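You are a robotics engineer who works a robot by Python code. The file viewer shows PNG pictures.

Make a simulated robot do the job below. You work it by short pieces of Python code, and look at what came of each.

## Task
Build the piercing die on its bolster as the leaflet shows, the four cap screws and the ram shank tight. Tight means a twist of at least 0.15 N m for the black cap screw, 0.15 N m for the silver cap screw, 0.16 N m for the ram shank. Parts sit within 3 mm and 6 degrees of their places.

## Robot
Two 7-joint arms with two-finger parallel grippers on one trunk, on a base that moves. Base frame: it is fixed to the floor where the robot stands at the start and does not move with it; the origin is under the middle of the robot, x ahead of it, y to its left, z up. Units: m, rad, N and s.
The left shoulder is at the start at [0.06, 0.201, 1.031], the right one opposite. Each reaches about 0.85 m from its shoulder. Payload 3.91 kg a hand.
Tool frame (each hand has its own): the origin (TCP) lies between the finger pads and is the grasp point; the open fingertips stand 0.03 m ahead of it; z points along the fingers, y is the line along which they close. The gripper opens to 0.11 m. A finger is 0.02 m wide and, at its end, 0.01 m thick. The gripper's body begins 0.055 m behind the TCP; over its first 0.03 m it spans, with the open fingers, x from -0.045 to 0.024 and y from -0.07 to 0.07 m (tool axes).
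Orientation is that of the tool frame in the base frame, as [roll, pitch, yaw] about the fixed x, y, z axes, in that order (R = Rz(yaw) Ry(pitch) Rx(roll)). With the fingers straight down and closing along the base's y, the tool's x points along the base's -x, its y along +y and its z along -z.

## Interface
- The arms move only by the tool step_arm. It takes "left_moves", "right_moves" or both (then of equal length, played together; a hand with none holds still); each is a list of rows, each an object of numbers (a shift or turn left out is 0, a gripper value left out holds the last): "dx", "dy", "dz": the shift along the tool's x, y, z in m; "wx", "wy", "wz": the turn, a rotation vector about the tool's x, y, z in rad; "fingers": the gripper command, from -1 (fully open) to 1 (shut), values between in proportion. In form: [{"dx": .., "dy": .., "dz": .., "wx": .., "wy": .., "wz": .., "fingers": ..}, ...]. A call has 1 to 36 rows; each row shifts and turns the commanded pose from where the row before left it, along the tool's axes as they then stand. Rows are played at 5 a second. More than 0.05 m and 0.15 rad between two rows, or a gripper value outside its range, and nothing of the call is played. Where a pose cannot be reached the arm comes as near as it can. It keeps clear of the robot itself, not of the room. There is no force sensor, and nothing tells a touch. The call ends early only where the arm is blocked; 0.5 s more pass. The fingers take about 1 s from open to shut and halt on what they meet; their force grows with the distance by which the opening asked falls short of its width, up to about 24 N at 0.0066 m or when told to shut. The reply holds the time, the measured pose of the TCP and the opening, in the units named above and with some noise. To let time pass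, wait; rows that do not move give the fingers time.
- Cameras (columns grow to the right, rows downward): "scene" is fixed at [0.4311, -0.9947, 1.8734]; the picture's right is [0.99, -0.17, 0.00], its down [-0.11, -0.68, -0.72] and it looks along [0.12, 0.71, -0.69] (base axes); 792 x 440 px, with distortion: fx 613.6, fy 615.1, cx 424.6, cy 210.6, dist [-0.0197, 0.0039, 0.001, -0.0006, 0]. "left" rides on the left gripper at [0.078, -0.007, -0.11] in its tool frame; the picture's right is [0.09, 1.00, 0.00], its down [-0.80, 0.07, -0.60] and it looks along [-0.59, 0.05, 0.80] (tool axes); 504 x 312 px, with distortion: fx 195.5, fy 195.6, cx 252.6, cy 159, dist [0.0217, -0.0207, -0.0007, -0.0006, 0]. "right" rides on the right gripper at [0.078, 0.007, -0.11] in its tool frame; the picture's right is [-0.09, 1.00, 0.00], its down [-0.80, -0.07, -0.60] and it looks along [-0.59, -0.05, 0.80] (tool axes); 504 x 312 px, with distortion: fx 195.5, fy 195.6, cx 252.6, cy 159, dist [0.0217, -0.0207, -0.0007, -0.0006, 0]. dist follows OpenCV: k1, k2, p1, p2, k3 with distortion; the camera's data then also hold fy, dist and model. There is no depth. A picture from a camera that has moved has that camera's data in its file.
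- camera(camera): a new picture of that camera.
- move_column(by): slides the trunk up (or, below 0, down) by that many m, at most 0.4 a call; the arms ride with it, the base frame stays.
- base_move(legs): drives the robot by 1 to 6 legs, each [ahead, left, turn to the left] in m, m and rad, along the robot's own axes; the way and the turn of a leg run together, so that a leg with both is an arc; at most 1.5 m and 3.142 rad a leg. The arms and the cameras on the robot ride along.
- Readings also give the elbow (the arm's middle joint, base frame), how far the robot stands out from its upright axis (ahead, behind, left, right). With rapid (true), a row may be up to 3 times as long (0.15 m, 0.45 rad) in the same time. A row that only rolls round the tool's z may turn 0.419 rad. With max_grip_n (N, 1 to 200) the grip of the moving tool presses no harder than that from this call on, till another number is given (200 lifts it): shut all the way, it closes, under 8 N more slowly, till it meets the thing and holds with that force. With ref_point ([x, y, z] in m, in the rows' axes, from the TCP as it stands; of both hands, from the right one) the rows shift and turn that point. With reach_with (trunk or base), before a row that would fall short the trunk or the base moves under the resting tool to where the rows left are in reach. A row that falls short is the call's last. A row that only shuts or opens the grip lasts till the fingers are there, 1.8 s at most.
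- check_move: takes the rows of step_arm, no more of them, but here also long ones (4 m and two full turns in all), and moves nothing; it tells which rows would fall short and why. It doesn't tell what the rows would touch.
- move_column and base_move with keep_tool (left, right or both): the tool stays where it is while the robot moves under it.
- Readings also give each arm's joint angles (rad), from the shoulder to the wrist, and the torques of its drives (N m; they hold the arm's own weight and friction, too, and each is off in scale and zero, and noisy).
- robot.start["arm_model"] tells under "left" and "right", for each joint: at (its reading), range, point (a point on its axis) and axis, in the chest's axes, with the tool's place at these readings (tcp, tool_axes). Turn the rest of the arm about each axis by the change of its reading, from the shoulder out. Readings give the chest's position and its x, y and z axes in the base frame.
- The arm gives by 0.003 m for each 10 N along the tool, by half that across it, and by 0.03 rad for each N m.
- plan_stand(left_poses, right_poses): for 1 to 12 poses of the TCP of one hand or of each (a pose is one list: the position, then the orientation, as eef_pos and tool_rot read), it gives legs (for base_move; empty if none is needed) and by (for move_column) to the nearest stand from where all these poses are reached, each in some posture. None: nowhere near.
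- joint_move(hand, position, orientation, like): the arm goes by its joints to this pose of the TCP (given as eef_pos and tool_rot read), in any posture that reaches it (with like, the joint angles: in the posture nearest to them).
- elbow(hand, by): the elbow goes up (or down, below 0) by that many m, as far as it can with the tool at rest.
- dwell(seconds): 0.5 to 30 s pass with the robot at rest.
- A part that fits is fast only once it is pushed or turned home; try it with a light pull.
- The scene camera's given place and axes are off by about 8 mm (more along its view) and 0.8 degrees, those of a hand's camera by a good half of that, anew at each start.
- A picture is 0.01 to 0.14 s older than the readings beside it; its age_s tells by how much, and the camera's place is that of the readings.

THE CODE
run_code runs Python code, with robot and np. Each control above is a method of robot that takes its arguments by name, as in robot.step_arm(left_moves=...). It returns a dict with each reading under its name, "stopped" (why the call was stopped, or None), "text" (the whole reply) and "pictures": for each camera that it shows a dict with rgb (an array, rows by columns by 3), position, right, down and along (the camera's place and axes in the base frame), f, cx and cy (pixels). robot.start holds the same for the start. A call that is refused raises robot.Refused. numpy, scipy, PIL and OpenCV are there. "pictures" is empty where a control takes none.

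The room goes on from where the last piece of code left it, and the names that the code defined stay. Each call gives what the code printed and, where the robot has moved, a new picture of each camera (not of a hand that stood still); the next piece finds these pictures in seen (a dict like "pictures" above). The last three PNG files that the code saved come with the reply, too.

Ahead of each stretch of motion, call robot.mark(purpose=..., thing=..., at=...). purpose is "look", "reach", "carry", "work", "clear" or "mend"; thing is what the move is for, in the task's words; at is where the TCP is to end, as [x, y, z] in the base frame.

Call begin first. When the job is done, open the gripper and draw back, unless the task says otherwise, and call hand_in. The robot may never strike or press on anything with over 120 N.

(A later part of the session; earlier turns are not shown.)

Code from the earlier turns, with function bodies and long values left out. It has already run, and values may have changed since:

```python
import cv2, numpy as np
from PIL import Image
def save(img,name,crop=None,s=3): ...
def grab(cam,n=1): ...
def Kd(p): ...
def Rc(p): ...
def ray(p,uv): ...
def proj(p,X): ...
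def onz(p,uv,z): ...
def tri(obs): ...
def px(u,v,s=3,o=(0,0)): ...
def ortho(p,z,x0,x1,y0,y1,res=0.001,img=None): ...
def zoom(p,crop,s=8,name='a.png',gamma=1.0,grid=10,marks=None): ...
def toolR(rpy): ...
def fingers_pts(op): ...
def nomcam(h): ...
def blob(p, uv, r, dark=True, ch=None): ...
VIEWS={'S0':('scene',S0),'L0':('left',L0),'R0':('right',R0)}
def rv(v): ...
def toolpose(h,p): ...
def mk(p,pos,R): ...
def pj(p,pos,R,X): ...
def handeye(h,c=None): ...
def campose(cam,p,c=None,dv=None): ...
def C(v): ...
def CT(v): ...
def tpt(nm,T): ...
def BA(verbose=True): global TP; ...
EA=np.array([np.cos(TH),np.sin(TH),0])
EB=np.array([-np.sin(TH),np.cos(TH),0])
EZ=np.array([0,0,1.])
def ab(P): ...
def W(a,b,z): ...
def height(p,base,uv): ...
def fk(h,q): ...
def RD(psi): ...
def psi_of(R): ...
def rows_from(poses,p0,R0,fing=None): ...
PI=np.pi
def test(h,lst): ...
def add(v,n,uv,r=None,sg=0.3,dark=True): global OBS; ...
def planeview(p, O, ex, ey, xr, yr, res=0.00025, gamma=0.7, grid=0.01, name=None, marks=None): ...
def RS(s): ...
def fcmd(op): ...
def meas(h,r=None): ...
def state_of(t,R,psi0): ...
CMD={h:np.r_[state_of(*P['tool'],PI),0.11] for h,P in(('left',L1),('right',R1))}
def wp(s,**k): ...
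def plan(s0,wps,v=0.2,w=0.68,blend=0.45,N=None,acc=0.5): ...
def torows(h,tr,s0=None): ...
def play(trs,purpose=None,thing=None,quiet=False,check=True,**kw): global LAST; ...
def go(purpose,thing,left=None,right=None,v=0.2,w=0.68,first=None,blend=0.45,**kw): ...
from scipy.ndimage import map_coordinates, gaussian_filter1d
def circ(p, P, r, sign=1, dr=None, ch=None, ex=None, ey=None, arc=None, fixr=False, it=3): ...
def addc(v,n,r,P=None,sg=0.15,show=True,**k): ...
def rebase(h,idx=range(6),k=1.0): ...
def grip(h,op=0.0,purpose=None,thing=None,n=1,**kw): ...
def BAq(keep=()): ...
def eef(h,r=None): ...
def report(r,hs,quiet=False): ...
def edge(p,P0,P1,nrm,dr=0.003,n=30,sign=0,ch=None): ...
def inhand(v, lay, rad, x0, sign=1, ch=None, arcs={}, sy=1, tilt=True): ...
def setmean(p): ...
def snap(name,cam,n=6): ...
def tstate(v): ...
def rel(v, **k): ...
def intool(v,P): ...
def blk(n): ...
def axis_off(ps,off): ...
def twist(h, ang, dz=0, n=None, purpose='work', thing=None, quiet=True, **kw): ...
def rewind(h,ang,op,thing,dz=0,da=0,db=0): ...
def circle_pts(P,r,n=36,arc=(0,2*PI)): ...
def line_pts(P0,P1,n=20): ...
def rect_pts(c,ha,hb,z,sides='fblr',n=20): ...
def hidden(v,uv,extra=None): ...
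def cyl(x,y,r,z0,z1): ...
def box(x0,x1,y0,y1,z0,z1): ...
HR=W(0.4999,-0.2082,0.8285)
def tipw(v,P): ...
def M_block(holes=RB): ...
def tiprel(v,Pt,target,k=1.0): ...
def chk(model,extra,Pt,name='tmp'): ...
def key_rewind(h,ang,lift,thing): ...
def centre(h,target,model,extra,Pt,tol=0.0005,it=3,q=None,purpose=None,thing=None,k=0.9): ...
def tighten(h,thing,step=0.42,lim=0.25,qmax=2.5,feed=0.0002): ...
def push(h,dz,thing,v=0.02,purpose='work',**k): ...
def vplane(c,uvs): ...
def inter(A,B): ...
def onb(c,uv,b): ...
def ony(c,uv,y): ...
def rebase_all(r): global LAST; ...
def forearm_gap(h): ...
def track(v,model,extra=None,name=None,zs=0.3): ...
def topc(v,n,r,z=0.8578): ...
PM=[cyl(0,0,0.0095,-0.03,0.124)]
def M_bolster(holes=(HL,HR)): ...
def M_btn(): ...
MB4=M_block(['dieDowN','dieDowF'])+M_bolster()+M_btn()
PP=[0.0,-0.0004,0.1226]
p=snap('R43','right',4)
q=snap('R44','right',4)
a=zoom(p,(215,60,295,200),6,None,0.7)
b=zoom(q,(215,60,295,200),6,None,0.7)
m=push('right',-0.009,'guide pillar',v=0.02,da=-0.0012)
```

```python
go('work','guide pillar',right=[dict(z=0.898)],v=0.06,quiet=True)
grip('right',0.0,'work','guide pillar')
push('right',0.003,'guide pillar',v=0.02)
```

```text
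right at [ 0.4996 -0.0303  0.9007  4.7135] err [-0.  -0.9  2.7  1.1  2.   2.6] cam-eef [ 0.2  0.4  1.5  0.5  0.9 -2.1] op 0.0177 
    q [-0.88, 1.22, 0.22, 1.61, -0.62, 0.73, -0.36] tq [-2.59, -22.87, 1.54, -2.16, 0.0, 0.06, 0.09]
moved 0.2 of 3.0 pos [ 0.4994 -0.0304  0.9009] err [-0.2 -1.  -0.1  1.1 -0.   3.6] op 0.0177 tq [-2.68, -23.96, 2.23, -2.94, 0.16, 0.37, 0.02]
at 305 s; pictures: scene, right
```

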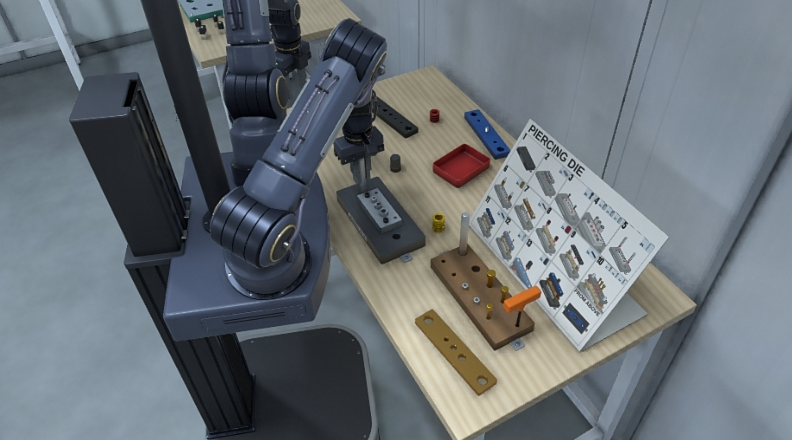

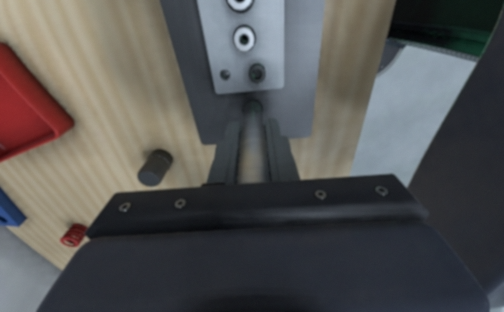

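```python
push('right',0.002,'guide pillar',v=0.02)
```

```text
moved 0.7 of 2.0 pos [ 0.4986 -0.0291  0.9016] err [-1.   0.3 -1.4  1.1  4.   2.6] op 0.0177 tq [-2.97, -25.61, 2.17, -3.21, 0.02, 0.09, 0.08]
at 306 s; pictures: scene
```

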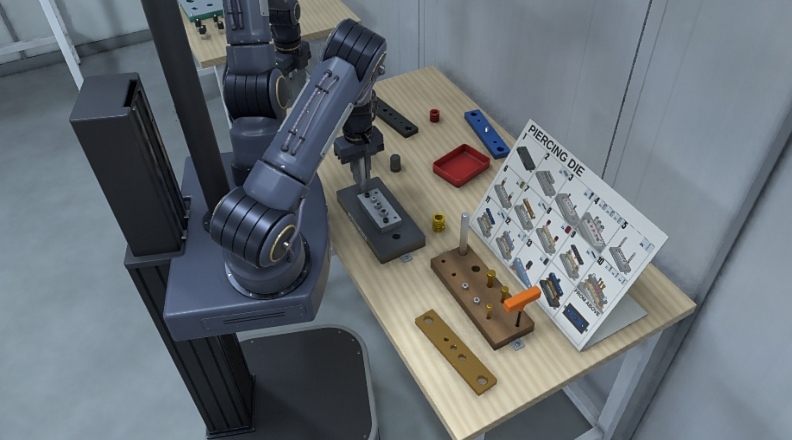

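```python
push('right',0.002,'guide pillar',v=0.02)
```

```text
moved 4.2 of 2.0 pos [ 0.4982 -0.031   0.9058] err [-1.3 -1.6  0.8  1.1 -0.   3.6] op 0.0177 tq [-2.62, -24.66, 1.81, -2.19, 0.04, 0.25, 0.14]
at 306 s; pictures: scene, right
```

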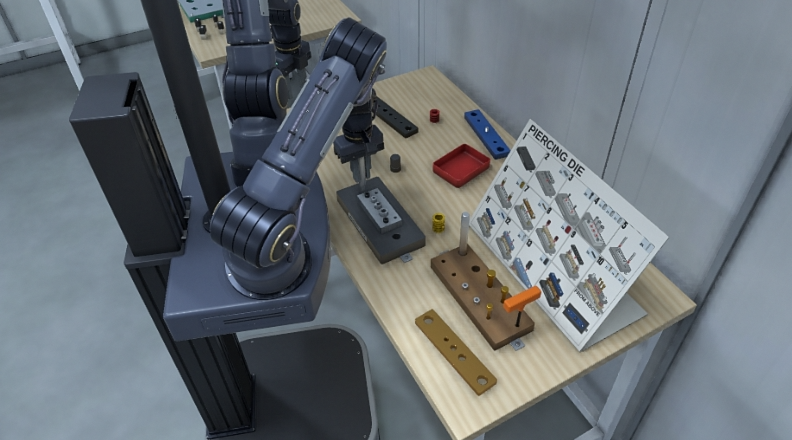

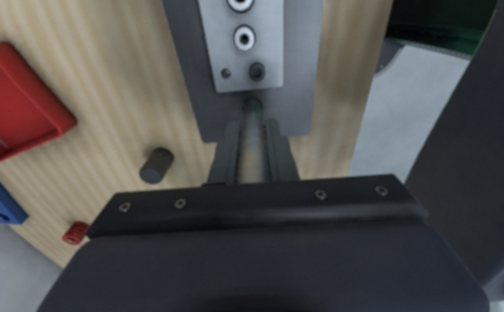

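```python
push('right',-0.0115,'guide pillar',v=0.03)
robot.mark(purpose='clear',thing='guide pillar',at=W(0.5,-0.03,0.99).round(3).tolist())
play({'right':np.array([wp(CMD['right'],dz=0.004,op=0.04)]*3)},quiet=True)
go('reach','guide pillar',right=[dict(z=1.005),dict(a=0.611,b=-0.323,z=1.0),dict(z=0.985)],v=0.22)
p=snap('R45','right',6); save(p['rgb'],'r.png',s=2)
```

```text
moved -5.4 of -11.5 pos [ 0.5    -0.0308  0.9004] err [ 0.4 -1.4  6.9  1.1  2.   3.6] op 0.0177 tq [-2.26, -13.78, 0.48, -0.97, 0.05, -0.14, 0.04]
right at [ 0.6102 -0.3248  0.9874  4.7165] err [-0.8 -1.8  2.4  4.1  1.   1.6] cam-eef [-0.4 -2.  -0.5 -2.6  2.5 -4.5] op 0.0394 
    q [-0.22, 0.82, 0.22, 1.65, -0.62, 0.92, -1.08] tq [-4.01, -20.85, 1.76, -3.32, -0.22, -0.13, 0.13]
at 311 s; pictures: scene, right, r.png
```

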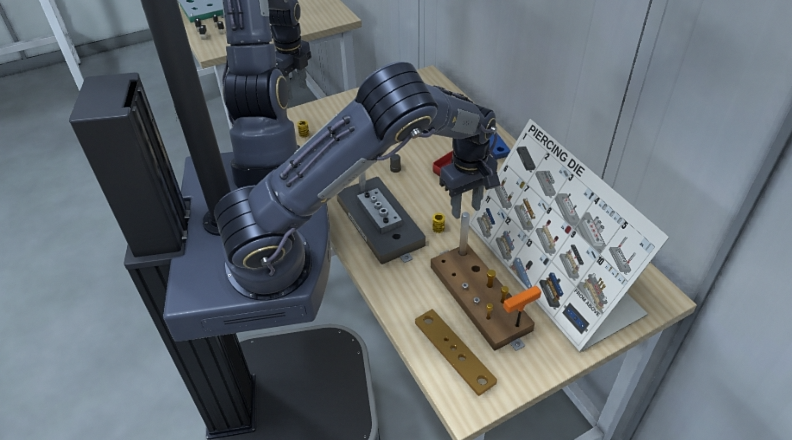

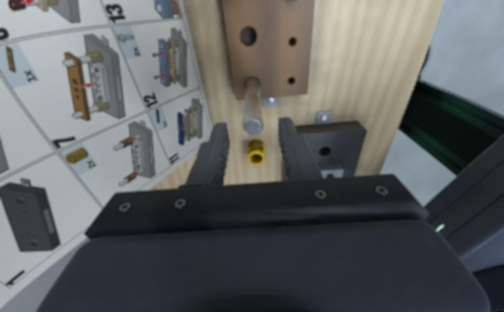

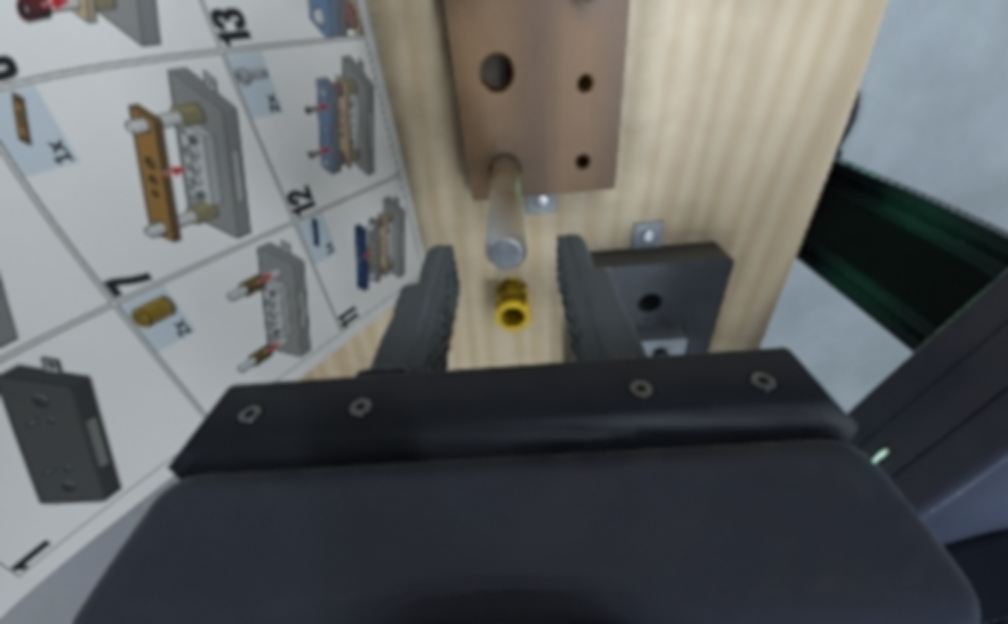

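```python
c=C('R45')
print(tstate('R45'))
for z in (0.9476,0.951):
    Q=onz(c,np.array([253.3,126.3]),z); print(z,ab(Q))
Q=onz(c,np.array([253.3,126.3]),0.9476)
for sg in(-1,0,1):
    r=circ(c,Q,0.0075,sg,dr=0.002); print(ab(r[0]),r[1:])
zoom(c,(230,65,280,145),10,'r.png',0.8,marks=[proj(c,circle_pts(Q,0.009)[0] if isinstance(circle_pts(Q,0.009),tuple) else Q)])
```

```text
[ 0.6099 -0.3258  0.9872  4.7152  0.0023  0.0013]
0.9476 [ 0.6096 -0.3248  0.9476]
0.951 [ 0.6095 -0.3265  0.951 ]
[ 0.6096 -0.3255  0.9476] (np.float64(0.006498151049084626), np.float64(0.00017718426665348685))
[ 0.6097 -0.3242  0.9476] (np.float64(0.007848020002952021), np.float64(0.0005470453288896409))
[ 0.6099 -0.3255  0.9476] (np.float64(0.008688601644593313), np.float64(0.0005950313814866512))
at 311 s; pictures: r.png
```

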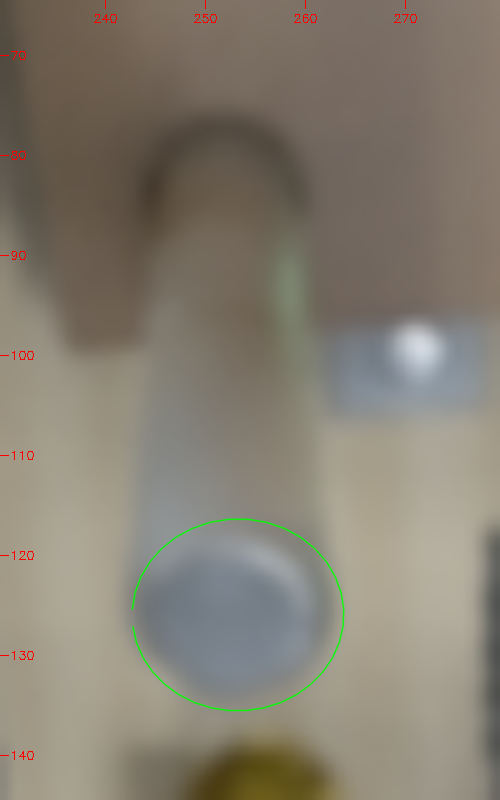

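```python
go('reach','guide pillar',right=[rel('R45',a=0.6097,b=-0.3253,z=0.925)|dict(op=0.032)],v=0.14)
grip('right',0.0,'reach','guide pillar')
p=snap('R46','right',6); print(tstate('R46'))
a=zoom(VIEWS['R39'][1],(215,60,295,200),6,None,0.7); b=zoom(p,(215,60,295,200),6,None,0.7); Image.fromarray(np.hstack([a,b])).save('r.png')
```

```text
right at [ 0.6085 -0.3237  0.9245  4.7155] err [-2.2 -1.2  1.7  3.1 -5.  -2.6] cam-eef [ 1.2 -1.8  1.  -0.4  2.6  2.2] op 0.0318 
    q [-0.21, 0.94, 0.17, 1.66, -0.69, 0.78, -1.03] tq [-3.73, -21.9, 1.73, -2.69, -0.19, -0.14, 0.11]
right at [ 0.6097 -0.3246  0.9258  4.7155] err [-1.1 -2.1  3.   3.1 -5.  -2.6] cam-eef [ 1.  -0.6 -0.2 -1.5  3.1  0.6] op 0.0174 
    q [-0.21, 0.94, 0.17, 1.66, -0.69, 0.79, -1.04] tq [-3.92, -22.1, 1.7, -2.46, -0.13, -0.06, 0.11]
[ 0.6102 -0.3249  0.9257  4.7148 -0.0034 -0.0003]
at 314 s; pictures: scene, right, r.png
```

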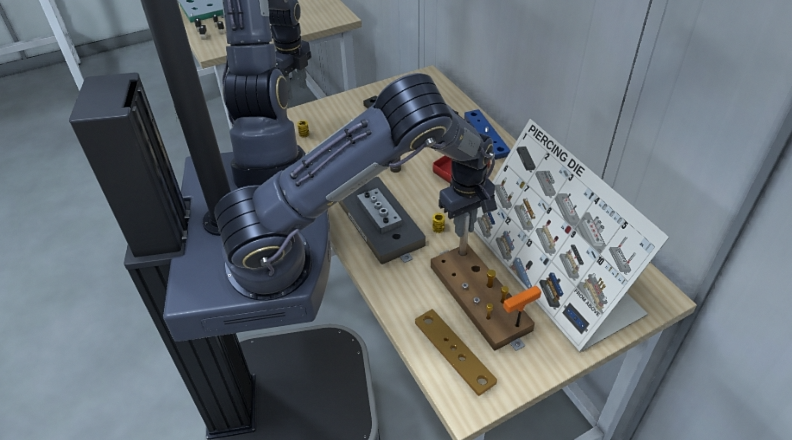

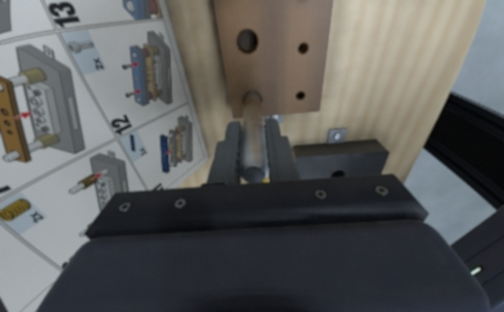

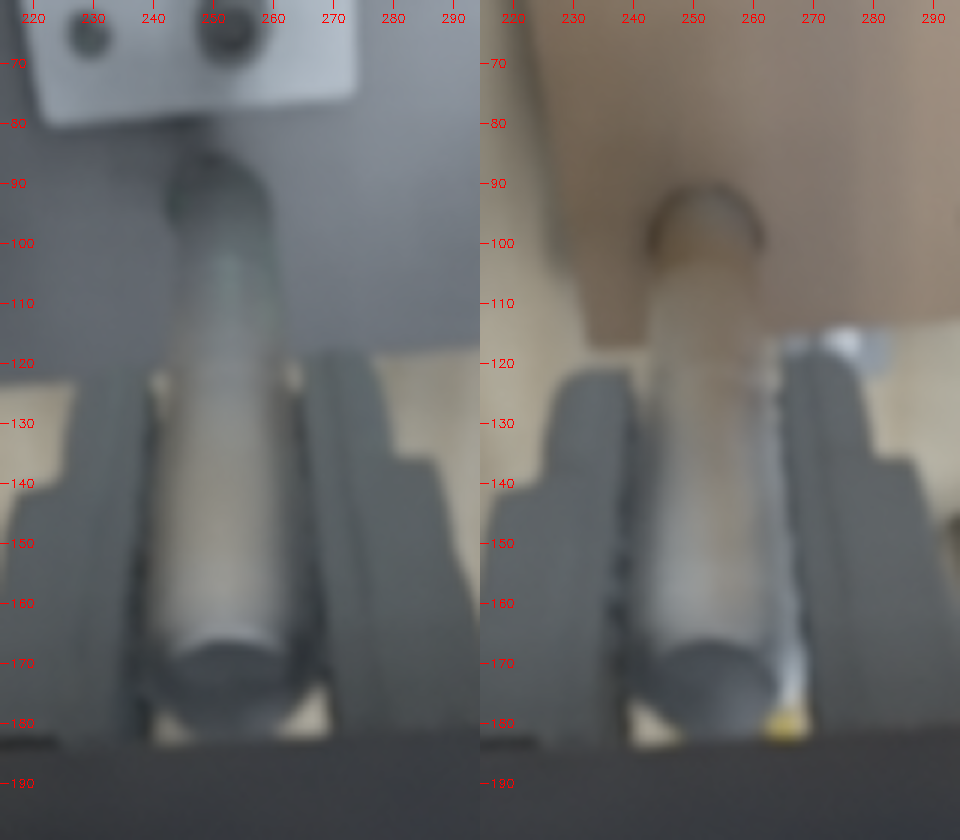

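```python
def at(G,psi,ty,Pt,tx=0,**k):
    s=np.r_[0,0,0,psi,ty,tx,0]; t=ab(W(*G)-RS(s)@np.array(Pt)); return dict(a=t[0],b=t[1],z=t[2],psi=psi,ty=ty,tx=tx,**k)
def trial(h,wps,**k):
    tr=plan(CMD[h],wps,**k); 
    if len(tr)>36: tr=tr[np.linspace(0,len(tr)-1,36).round().astype(int)]
    return robot.check_move(**{h+'_moves':torows(h,tr)})['text']
GT=[0,0,0.02]
print(handeye('left')[0],handeye('right')[0])
for ps in(2.085,PI/2,2.6):
  for pe in (PI/2,0.8,2.3):
    w=[at((0.471,0.302,0.875),ps,0.56,GT),at((0.471,0.302,0.827),ps,0.56,GT),at((0.48,0.29,0.95),ps,0.56,GT),at((0.53,0.15,1.0),(ps+pe)/2,0.56,GT),at((0.4997,-0.0326,1.0),pe,0.56,GT),at((0.4997,-0.0326,0.858),pe,0.56,GT)]
    print(ps,pe,trial('left',w)[:300])
```

```text
[ 0.0863 -0.0007 -0.1112] [ 0.0753  0.0058 -0.1107]
2.085 1.5707963267948966 every row is in reach
2.085 0.8 left hand would fall short: row 22, 23, 24 (row 22: the arm would meet the robot's body; short by 0.005 m and 0.0 rad; the last pose is in reach with the trunk moved by -0.05 m; with reach_with the robot looks for a place from which the rows are in reach)
2.085 2.3 every row is in reach
1.5707963267948966 1.5707963267948966 every row is in reach
1.5707963267948966 0.8 left hand would fall short: row 22, 23, 24 (row 22: the arm would meet the robot's body; short by 0.005 m and 0.0 rad; the last pose is in reach with the trunk moved by -0.05 m; with reach_with the robot looks for a place from which the rows are in reach)
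1.5707963267948966 2.3 every row is in reach
2.6 1.5707963267948966 every row is in reach
2.6 0.8 left hand would fall short: row 26, 27, 28 (row 26: the arm would meet the robot's body; short by 0.003 m and 0.0 rad; the last pose is in reach with the trunk moved by -0.05 m; with reach_with the robot looks for a place from which the rows are in reach)
2.6 2.3 every row is in reach
at 314 s; pictures: scene
```

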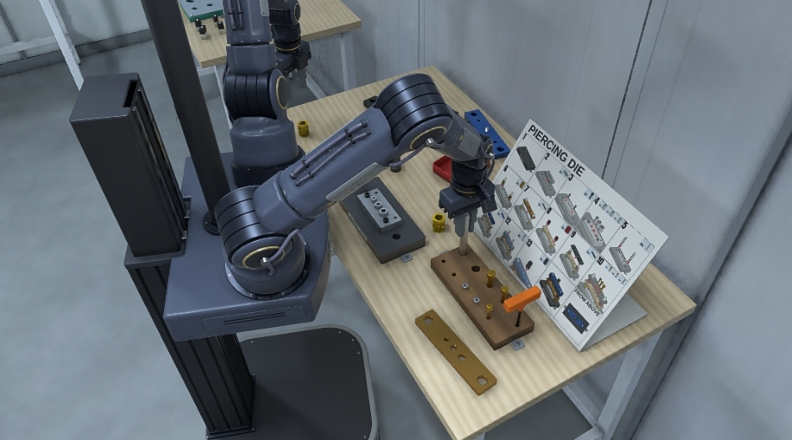

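```python
c=CMD['right']
go('carry','guide pillar',first='right',
   right=[dict(z=1.0),dict(a=0.5007,b=-0.2060,z=1.0),dict(z=0.9530)],
   left=[at((0.471,0.302,0.872),2.085,0.56,GT,op=0.05)],v=0.16)
MB5=M_bolster(holes=())+M_block(holes={})
q=chk(MB4,PM,PP,'R47')
track('R47',MB4,PM,'r.png')
p=snap('L21','left',6); save(p['rgb'],'l.png',s=2)
```

```text
right at [ 0.5019 -0.2088  0.955   4.7135] err [ 1.2 -2.8  2.   1.1 -8.  -7.6] cam-eef [-0.4 -0.8  0.7 -1.1  3.  -2.3] op 0.0174 
    q [-0.52, 0.83, 0.2, 1.99, -0.68, 0.69, -0.63] tq [-2.59, -19.65, 1.05, -4.02, -0.57, -0.1, -0.01]
left at [0.4766 0.2933 0.8918 2.0803] err [ 0.4  0.5  2.9 -4.7 -3.  -3.5] cam-eef [-0.   1.7  0.3  2.2  4.   1. ] op 0.0497 
    q [0.56, 0.58, -0.48, 2.24, -1.5, 0.5, -0.18] tq [-3.1, -13.72, -0.87, -1.04, -0.15, 0.95, 0.01]
R47 track shift ab [-0.69  0.93  1.13] yaw -0.1 n 31 med 0.13
   tip [ 0.5006 -0.2074  0.8331]
R47 track shift ab [-0.69  0.93  1.13] yaw -0.1 n 31 med 0.13
at 317 s; pictures: scene, right, left, r.png, l.png
```

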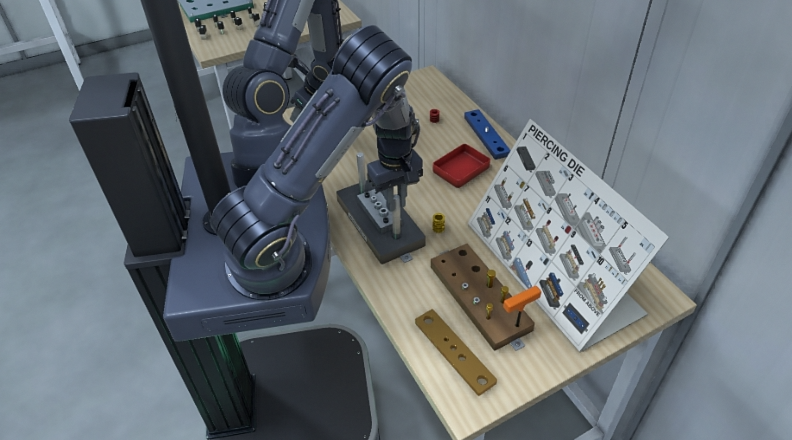

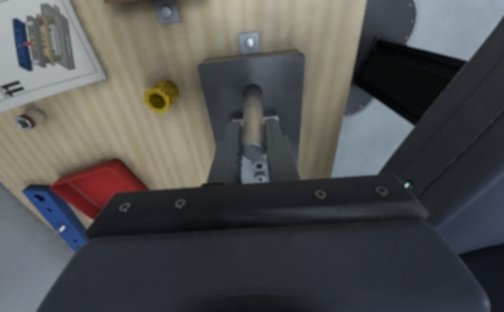

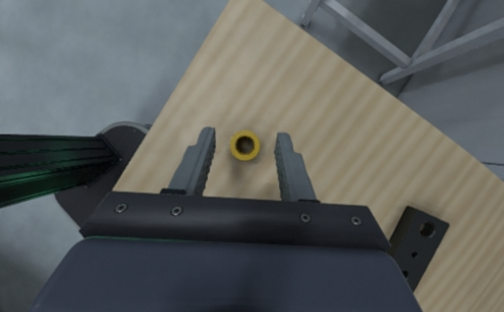

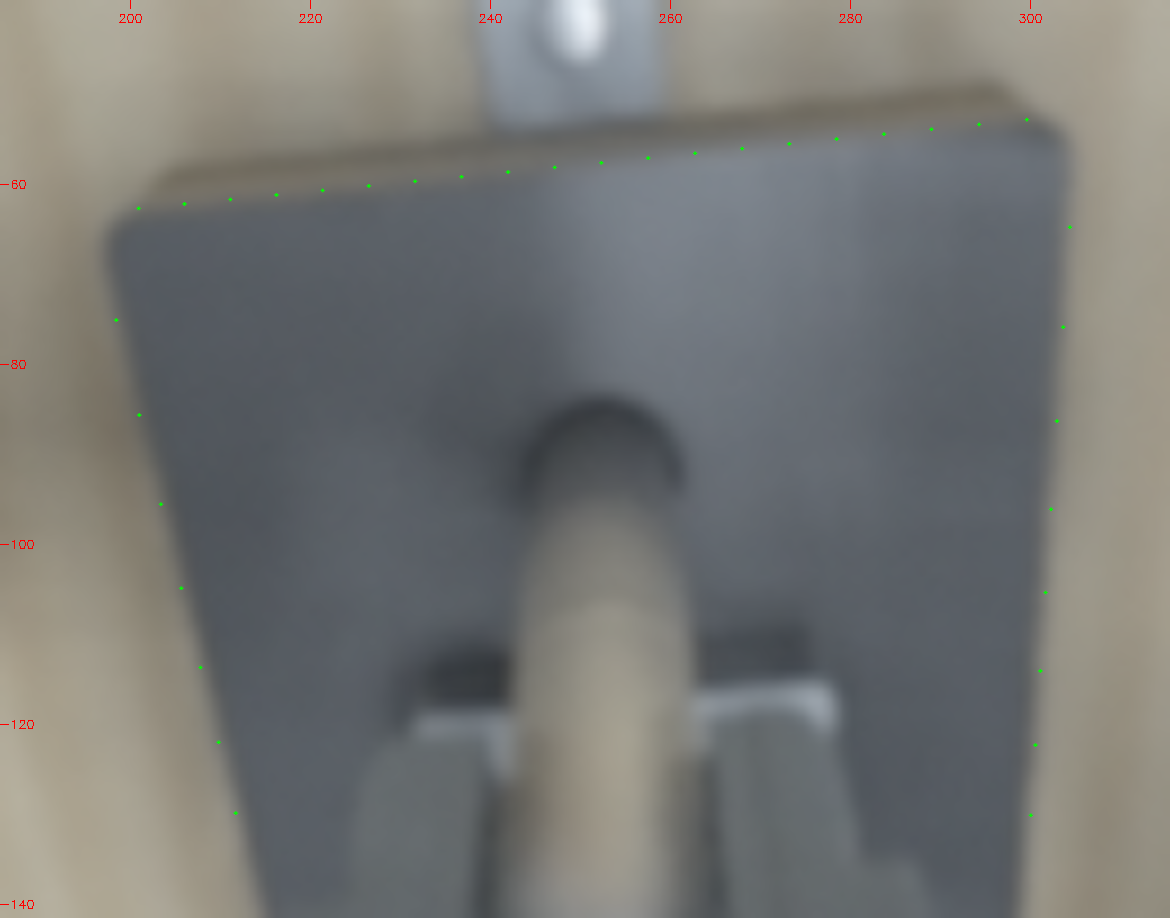

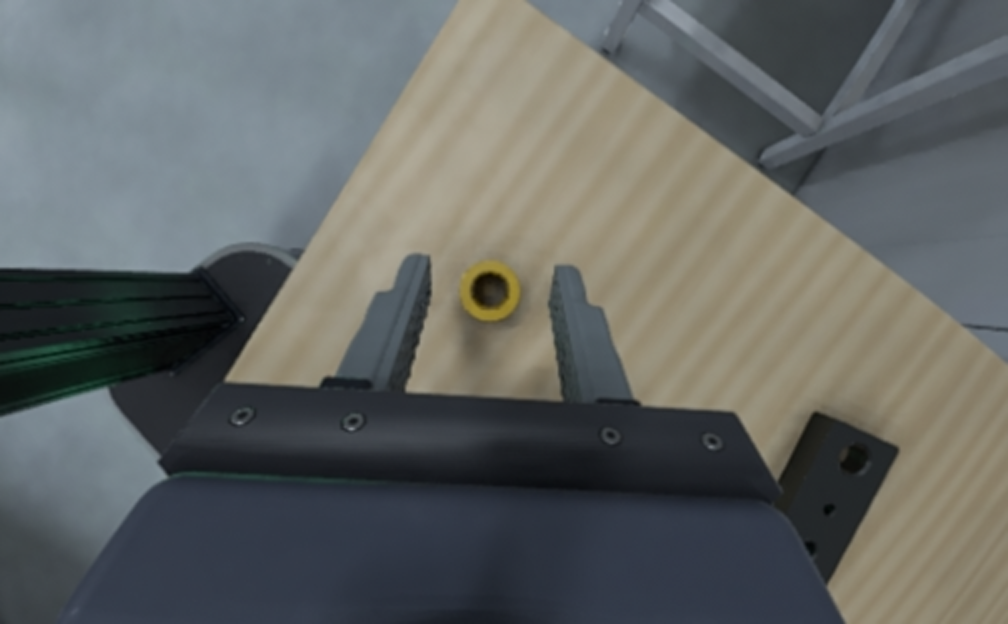

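```python
m=push('right',-0.011,'guide pillar',v=0.03,purpose='carry',da=-0.0006,db=-0.0005)
if m<-0.0085:
    push('right',-0.0265,'guide pillar',v=0.04,purpose='work')
```

```text
moved -4.8 of -11.0 pos [ 0.5014 -0.207   0.9502] err [ 1.3 -0.5  8.2  4.1  0.  -2.6] op 0.0174 tq [-1.62, -12.67, -0.17, -1.07, -0.38, -0.41, -0.03]
at 318 s; pictures: scene, right
```

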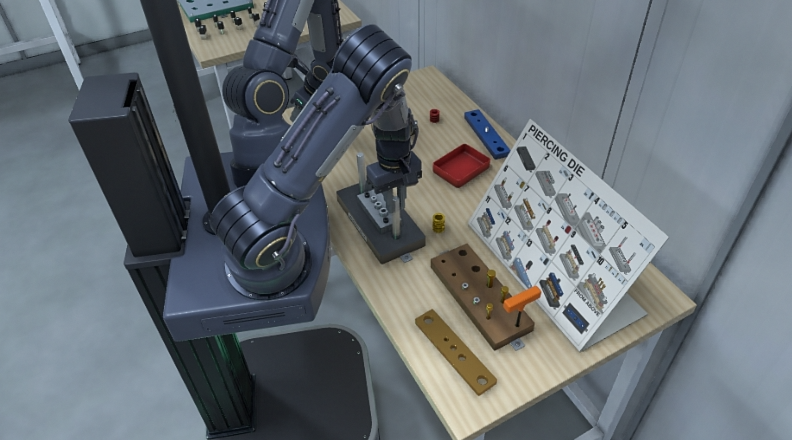

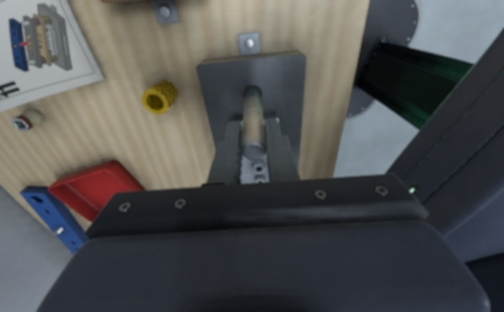

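```python
q=chk(MB4,PM,PP,'R48')
c=C('R48')
def cpts(P,r,ex=EA,ey=EB): return np.array([P+r*(np.cos(t)*ex+np.sin(t)*ey) for t in np.linspace(0,2*PI,49)])
ft=tipw('R48',PP)
a=zoom(c,(232,72,272,122),14,None,0.6); b=zoom(c,(232,72,272,122),14,None,0.6,marks=[proj(c,cpts(HR,0.0101)),proj(c,cpts(ft,0.009))])
Image.fromarray(np.hstack([a,b])).save('r.png')
c2=C('R47');c3=C('R39')
a=zoom(VIEWS['R39'][1],(215,100,295,200),6,None,0.7); b=zoom(c,(215,100,295,200),6,None,0.7);d=zoom(c2,(215,100,295,200),6,None,0.7); Image.fromarray(np.hstack([a,d,b])).save('r2.png')
```

```text
R48 track shift ab [-1.21 -0.21  0.08] yaw -0.1 n 30 med 0.16
   tip [ 0.5005 -0.2075  0.8279]
at 318 s; pictures: r.png, r2.png
```

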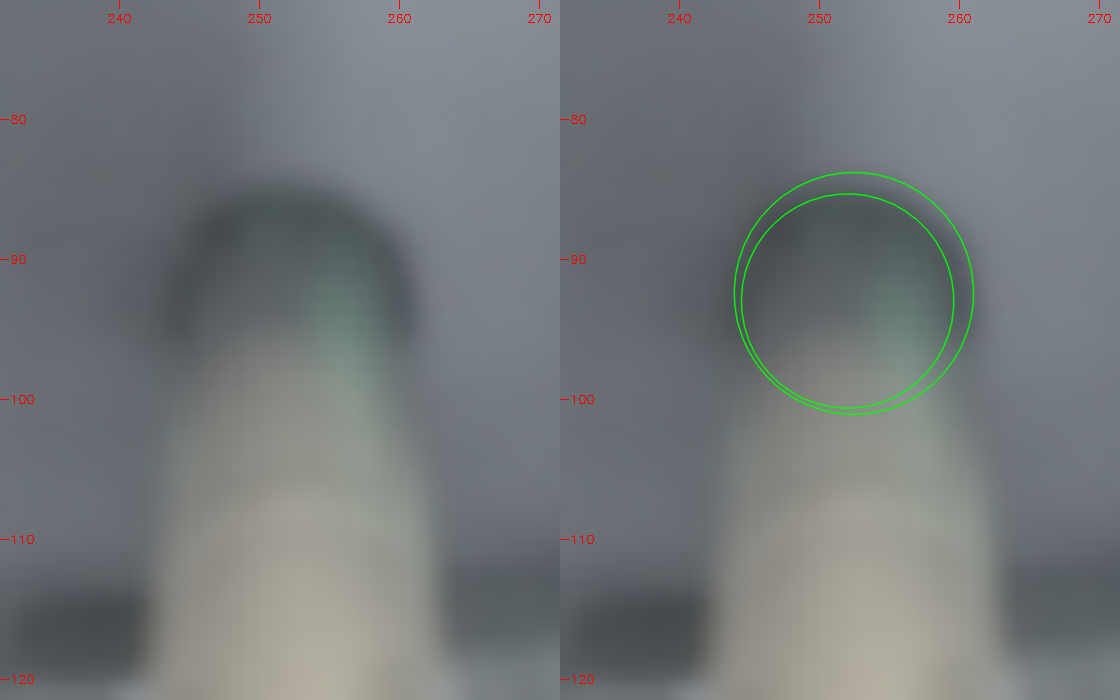

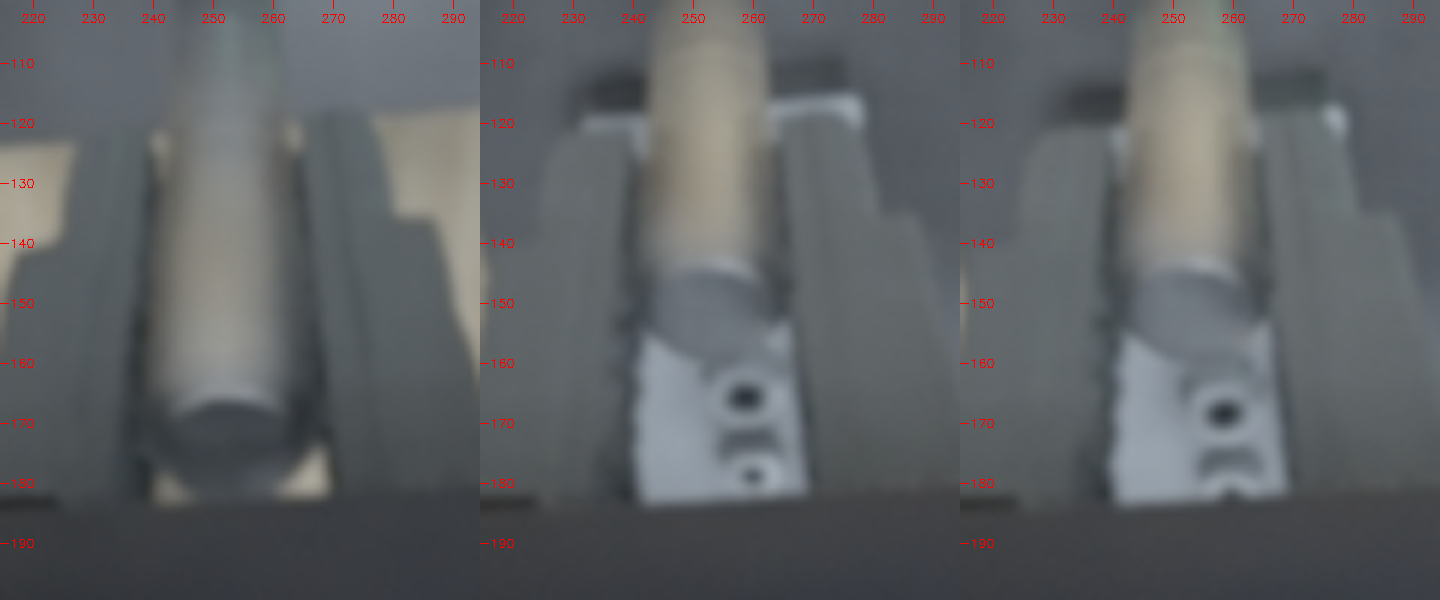

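```python
def topz(v,vv):
    # height at which the near edge of the flat top (r=6.5 mm) lies on row vv, the pillar being on the tool axis
    ct=CT(v); zs=np.linspace(-0.04,0.02,601); u=proj(ct,np.c_[np.full(601,0.0065),np.zeros(601),zs]); i=np.argmin(abs(u[:,1]-vv)); return zs[i],tstate(v)[2]-zs[i]
def edgerow(v,v0):
    g=VIEWS[v][1]['f32'].mean(2)[:,250:256].mean(1); ys=np.arange(v0-4,v0+4,0.05); d=np.gradient(map_coordinates(g,[ys],order=3)); return ys[d.argmin()]
for v,v0 in(('R39',166),('R41',166),('R42',168),('R43',170),('R46',166),('R47',144),('R48',144)):
    e=edgerow(v,v0); print(v,round(e,2),np.round(topz(v,e),4),tstate(v)[:3])
p=snap('S13','scene',6)
zoom(p,(330,130,470,290),7,'s.png',0.8)
```

```text
R39 166.2 [-0.0242  0.9844] [ 0.4969 -0.0371  0.9602]
R41 166.2 [-0.0242  0.9489] [ 0.5    -0.0309  0.9247]
R42 168.25 [-0.026   0.9497] [ 0.5003 -0.0294  0.9237]
R43 170.25 [-0.0278  0.9506] [ 0.5002 -0.0316  0.9228]
R46 166.0 [-0.024   0.9497] [ 0.6102 -0.3249  0.9257]
R47 144.55 [-0.0013  0.957 ] [ 0.5011 -0.2082  0.9557]
R48 144.55 [-0.0013  0.9518] [ 0.5002 -0.2073  0.9505]
at 318 s; pictures: s.png
```

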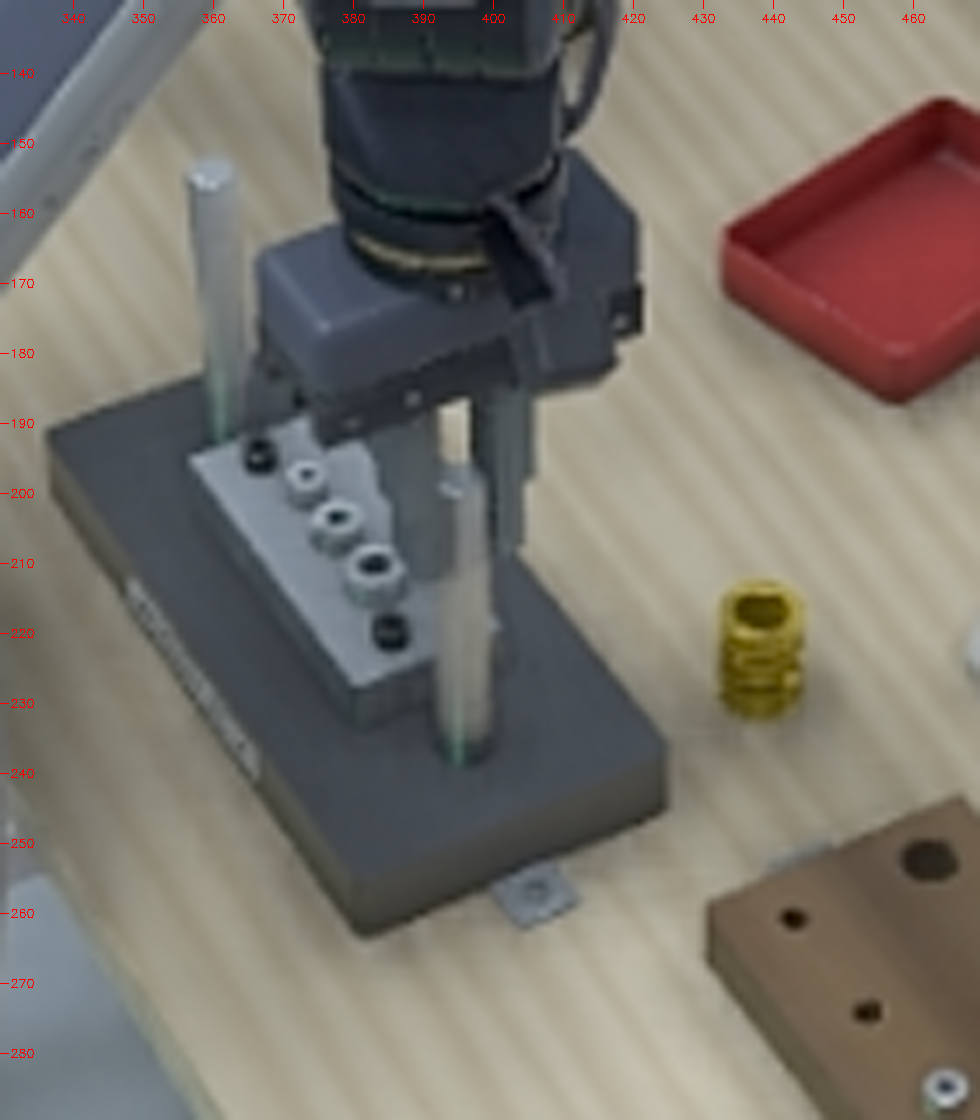

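```python
push('right',-0.003,'guide pillar',v=0.02)
snap('R49','right',4); e=edgerow('R49',145); print(e,topz('R49',e))
```

```text
moved -2.6 of -3.0 pos [ 0.4999 -0.2069  0.9476] err [-0.2 -0.4  8.6  6.1 -4.  -3.6] op 0.0173 tq [-1.43, -7.19, -1.09, -0.75, -0.41, -0.57, 0.05]
145.30000000000098 (np.float64(-0.0023000000000000034), np.float64(0.9507287568732339))
at 319 s; pictures: scene
```

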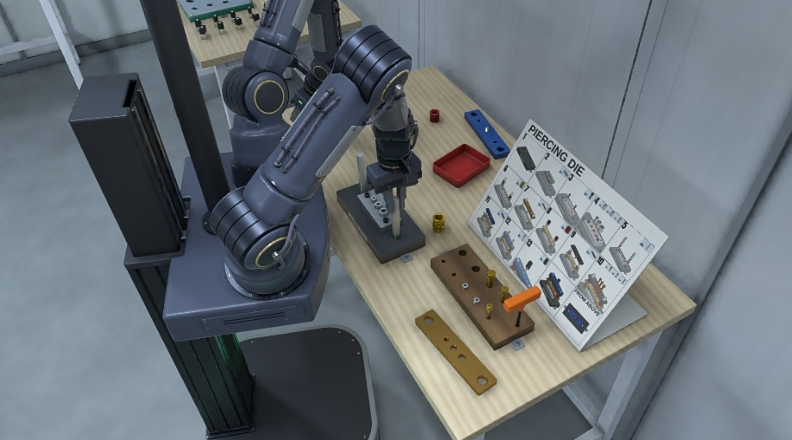

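```python
c=C('L21')
Q=onz(c,np.array([245.,145.5]),0.8386)
YCH=[1,0.5,-1.5]
Qo,ro,e=circ(c,Q,0.014,-1,ch=YCH); Qi,ri,e2=circ(c,Q,0.0093,1); print(ab(Qo),ro,e,ab(Qi),ri,e2)
y1=ab((Qo+Qi)/2)
gl=at((y1[0],y1[1],0.8386-0.016),2.085,0.56,GT)
wl=rel('L21',**gl)|dict(op=0.044)
robot.mark(purpose='clear',thing='guide pillar',at=W(0.5,-0.207,0.99).round(3).tolist())
play({'right':np.array([wp(CMD['right'],dz=0.005,op=0.04),wp(CMD['right'],dz=0.007,op=0.05),wp(CMD['right'],dz=0.008,op=0.05)])},quiet=True)
g=at((0.614,-0.2115,0.872),1.5*PI,0.52,GT)
go('reach','yellow spring',first='right',right=[dict(z=1.005),dict(a=0.615,b=-0.205,z=1.0,ty=0.3),g],left=[wl],v=0.16)
p=snap('R50','right',6); q=snap('L22','left',6)
Image.fromarray(np.hstack([zoom(q,(200,100,300,200),7,None,0.8),zoom(p,(200,100,300,200),7,None,0.8)])).save('r.png')
```

```text
[0.4708 0.3033 0.8386] 0.01477763365368867 9.614057765672058e-05 [0.4709 0.3033 0.8386] 0.009437669199826013 0.0002280752135822973
right at [ 0.6135 -0.2039  0.8908  4.7095] err [-0.5 -2.4  1.4 -2.9 -4.  -2.5] cam-eef [-0.1 -0.6  0.3 -1.   1.6  1.7] op 0.0494 
    q [-0.74, 1.32, 0.02, 1.36, -0.81, 1.15, -0.57] tq [-3.36, -26.62, 0.21, -3.0, -0.48, 0.34, 0.14]
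left at [0.4764 0.2927 0.8392 2.0873] err [ 0.7  0.   2.6 -1.3 -2.  -2.4] cam-eef [-0.5 -0.2  0.7  3.6  0.8  1.2] op 0.0448 
    q [0.6, 0.78, -0.48, 2.17, -1.69, 0.45, 0.09] tq [-3.09, -14.4, -1.06, -0.14, 0.15, 0.91, -0.08]
at 322 s; pictures: scene, right, left, r.png
```

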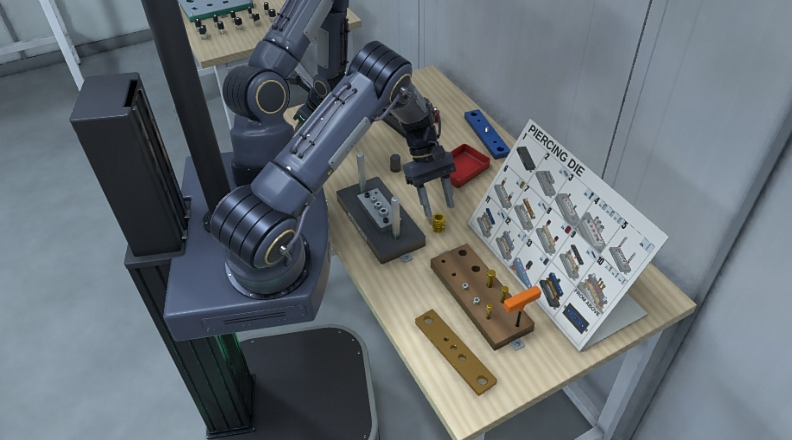

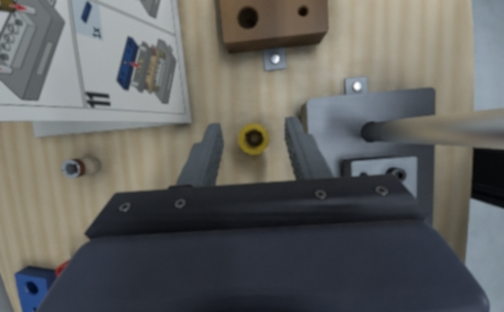

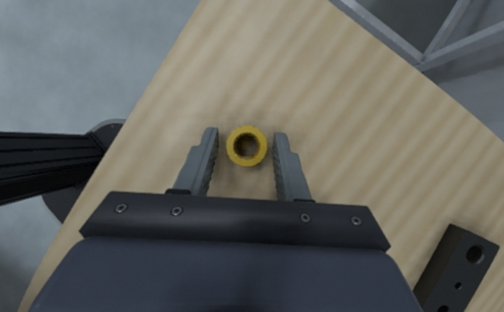

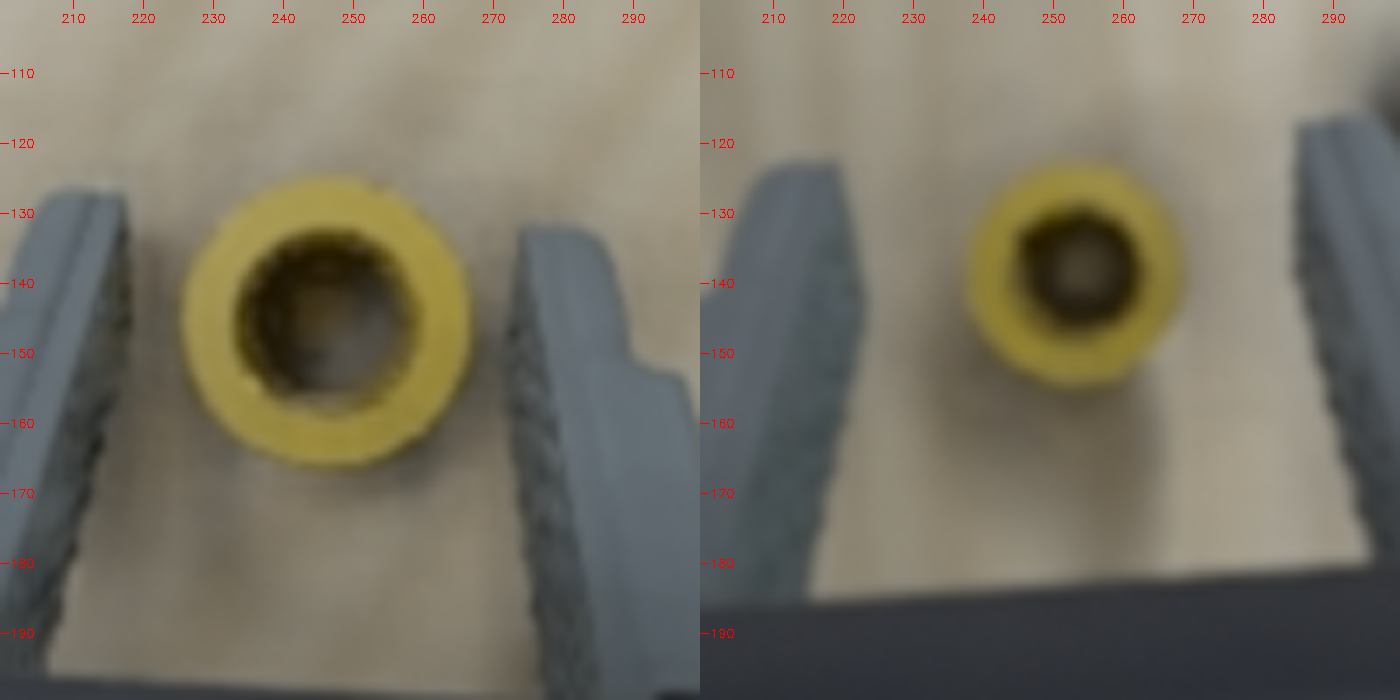

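```python
c=C('R50')
Q=onz(c,np.array([253.5,138.7]),0.8385)
Qo,ro,e=circ(c,Q,0.0148,-1,ch=YCH); Qi,ri,e2=circ(c,Q,0.0093,1); print(ab(Qo),ro,e,ab(Qi),ri,e2)
y2=ab(Qo)
gr=at((y2[0],y2[1],0.8385-0.016),1.5*PI,0.52,GT)
go('reach','yellow spring',right=[rel('R50',**gr)|dict(op=0.044)],v=0.12)
robot.mark(purpose='reach',thing='yellow spring',at=W(*CMD['right'][:3]).round(3).tolist())
play({h:np.array([wp(CMD[h],op=0)]) for h in('right','left')},check=False)
p=snap('R51','right',6); q=snap('L23','left',6)
Image.fromarray(np.hstack([zoom(q,(200,100,300,200),7,None,0.8),zoom(p,(200,100,300,200),7,None,0.8)])).save('r.png')
def ring(v,z,uv,r=0.0148,ch=YCH,arc=None):
    c=C(v); Q=onz(c,np.array(uv,float),z); Qo,ro,e=circ(c,Q,r,-1,ch=ch,arc=arc); t,R=VIEWS[v][1]['tool']
    print(v,ab(Qo),'r %.2f'%(ro*1e3),'e %.2f'%(e*1e3),'tool',(R.T@(Qo-t)*1e3).round(1),'down',(R.T@-EZ).round(4)); return R.T@(Qo-t),R.T@-EZ
SL=ring('L23',0.8385,(246,145)); SR=ring('R51',0.8385,(253.5,138))
```

```text
[ 0.6146 -0.2121  0.8385] 0.014578289514026769 0.0001638998504498834 [ 0.6143 -0.2125  0.8385] 0.008546025901607187 0.00044338843956440654
right at [ 0.6151 -0.2017  0.8392  4.7125] err [-0.1 -2.1  0.9 -3.3  0.8  1.8] cam-eef [ 0.1 -1.1  1.3  0.8  1.7 -2.3] op 0.0445 
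    q [-0.74, 1.45, -0.0, 1.3, -0.83, 1.09, -0.54] tq [-3.27, -26.38, -0.02, -3.19, -0.42, 0.35, 0.05]
right at [ 0.6155 -0.2018  0.8397  4.7175] err [ 0.3 -2.3  1.4  1.7 -0.2 -1.1] cam-eef [-0.1 -0.5 -0.  -4.   3.7 -1. ] op 0.0291 
    q [-0.74, 1.45, -0.0, 1.3, -0.83, 1.09, -0.54] tq [-3.55, -27.14, -0.05, -2.86, -0.41, 0.45, 0.09]
left at [0.4764 0.2927 0.839  2.0903] err [ 0.7  0.   2.4  1.7 -0.  -6.5] cam-eef [-0.   0.1  1.5  3.   3.1  0.7] op 0.0287 
    q [0.6, 0.78, -0.47, 2.17, -1.7, 0.45, 0.11] tq [-2.96, -15.03, -1.25, 0.13, 0.07, 0.98, -0.05]
L23 [0.4704 0.3026 0.8385] r 14.95 e 0.09 tool [ 9.1 -0.3  7.2] down [-0.5333 -0.0027  0.8459]
R51 [ 0.6156 -0.2119  0.8385] r 14.86 e 0.14 tool [ 7.9 -0.1  6. ] down [-0.5011  0.      0.8654]
at 325 s; pictures: scene, right, left, r.png
```

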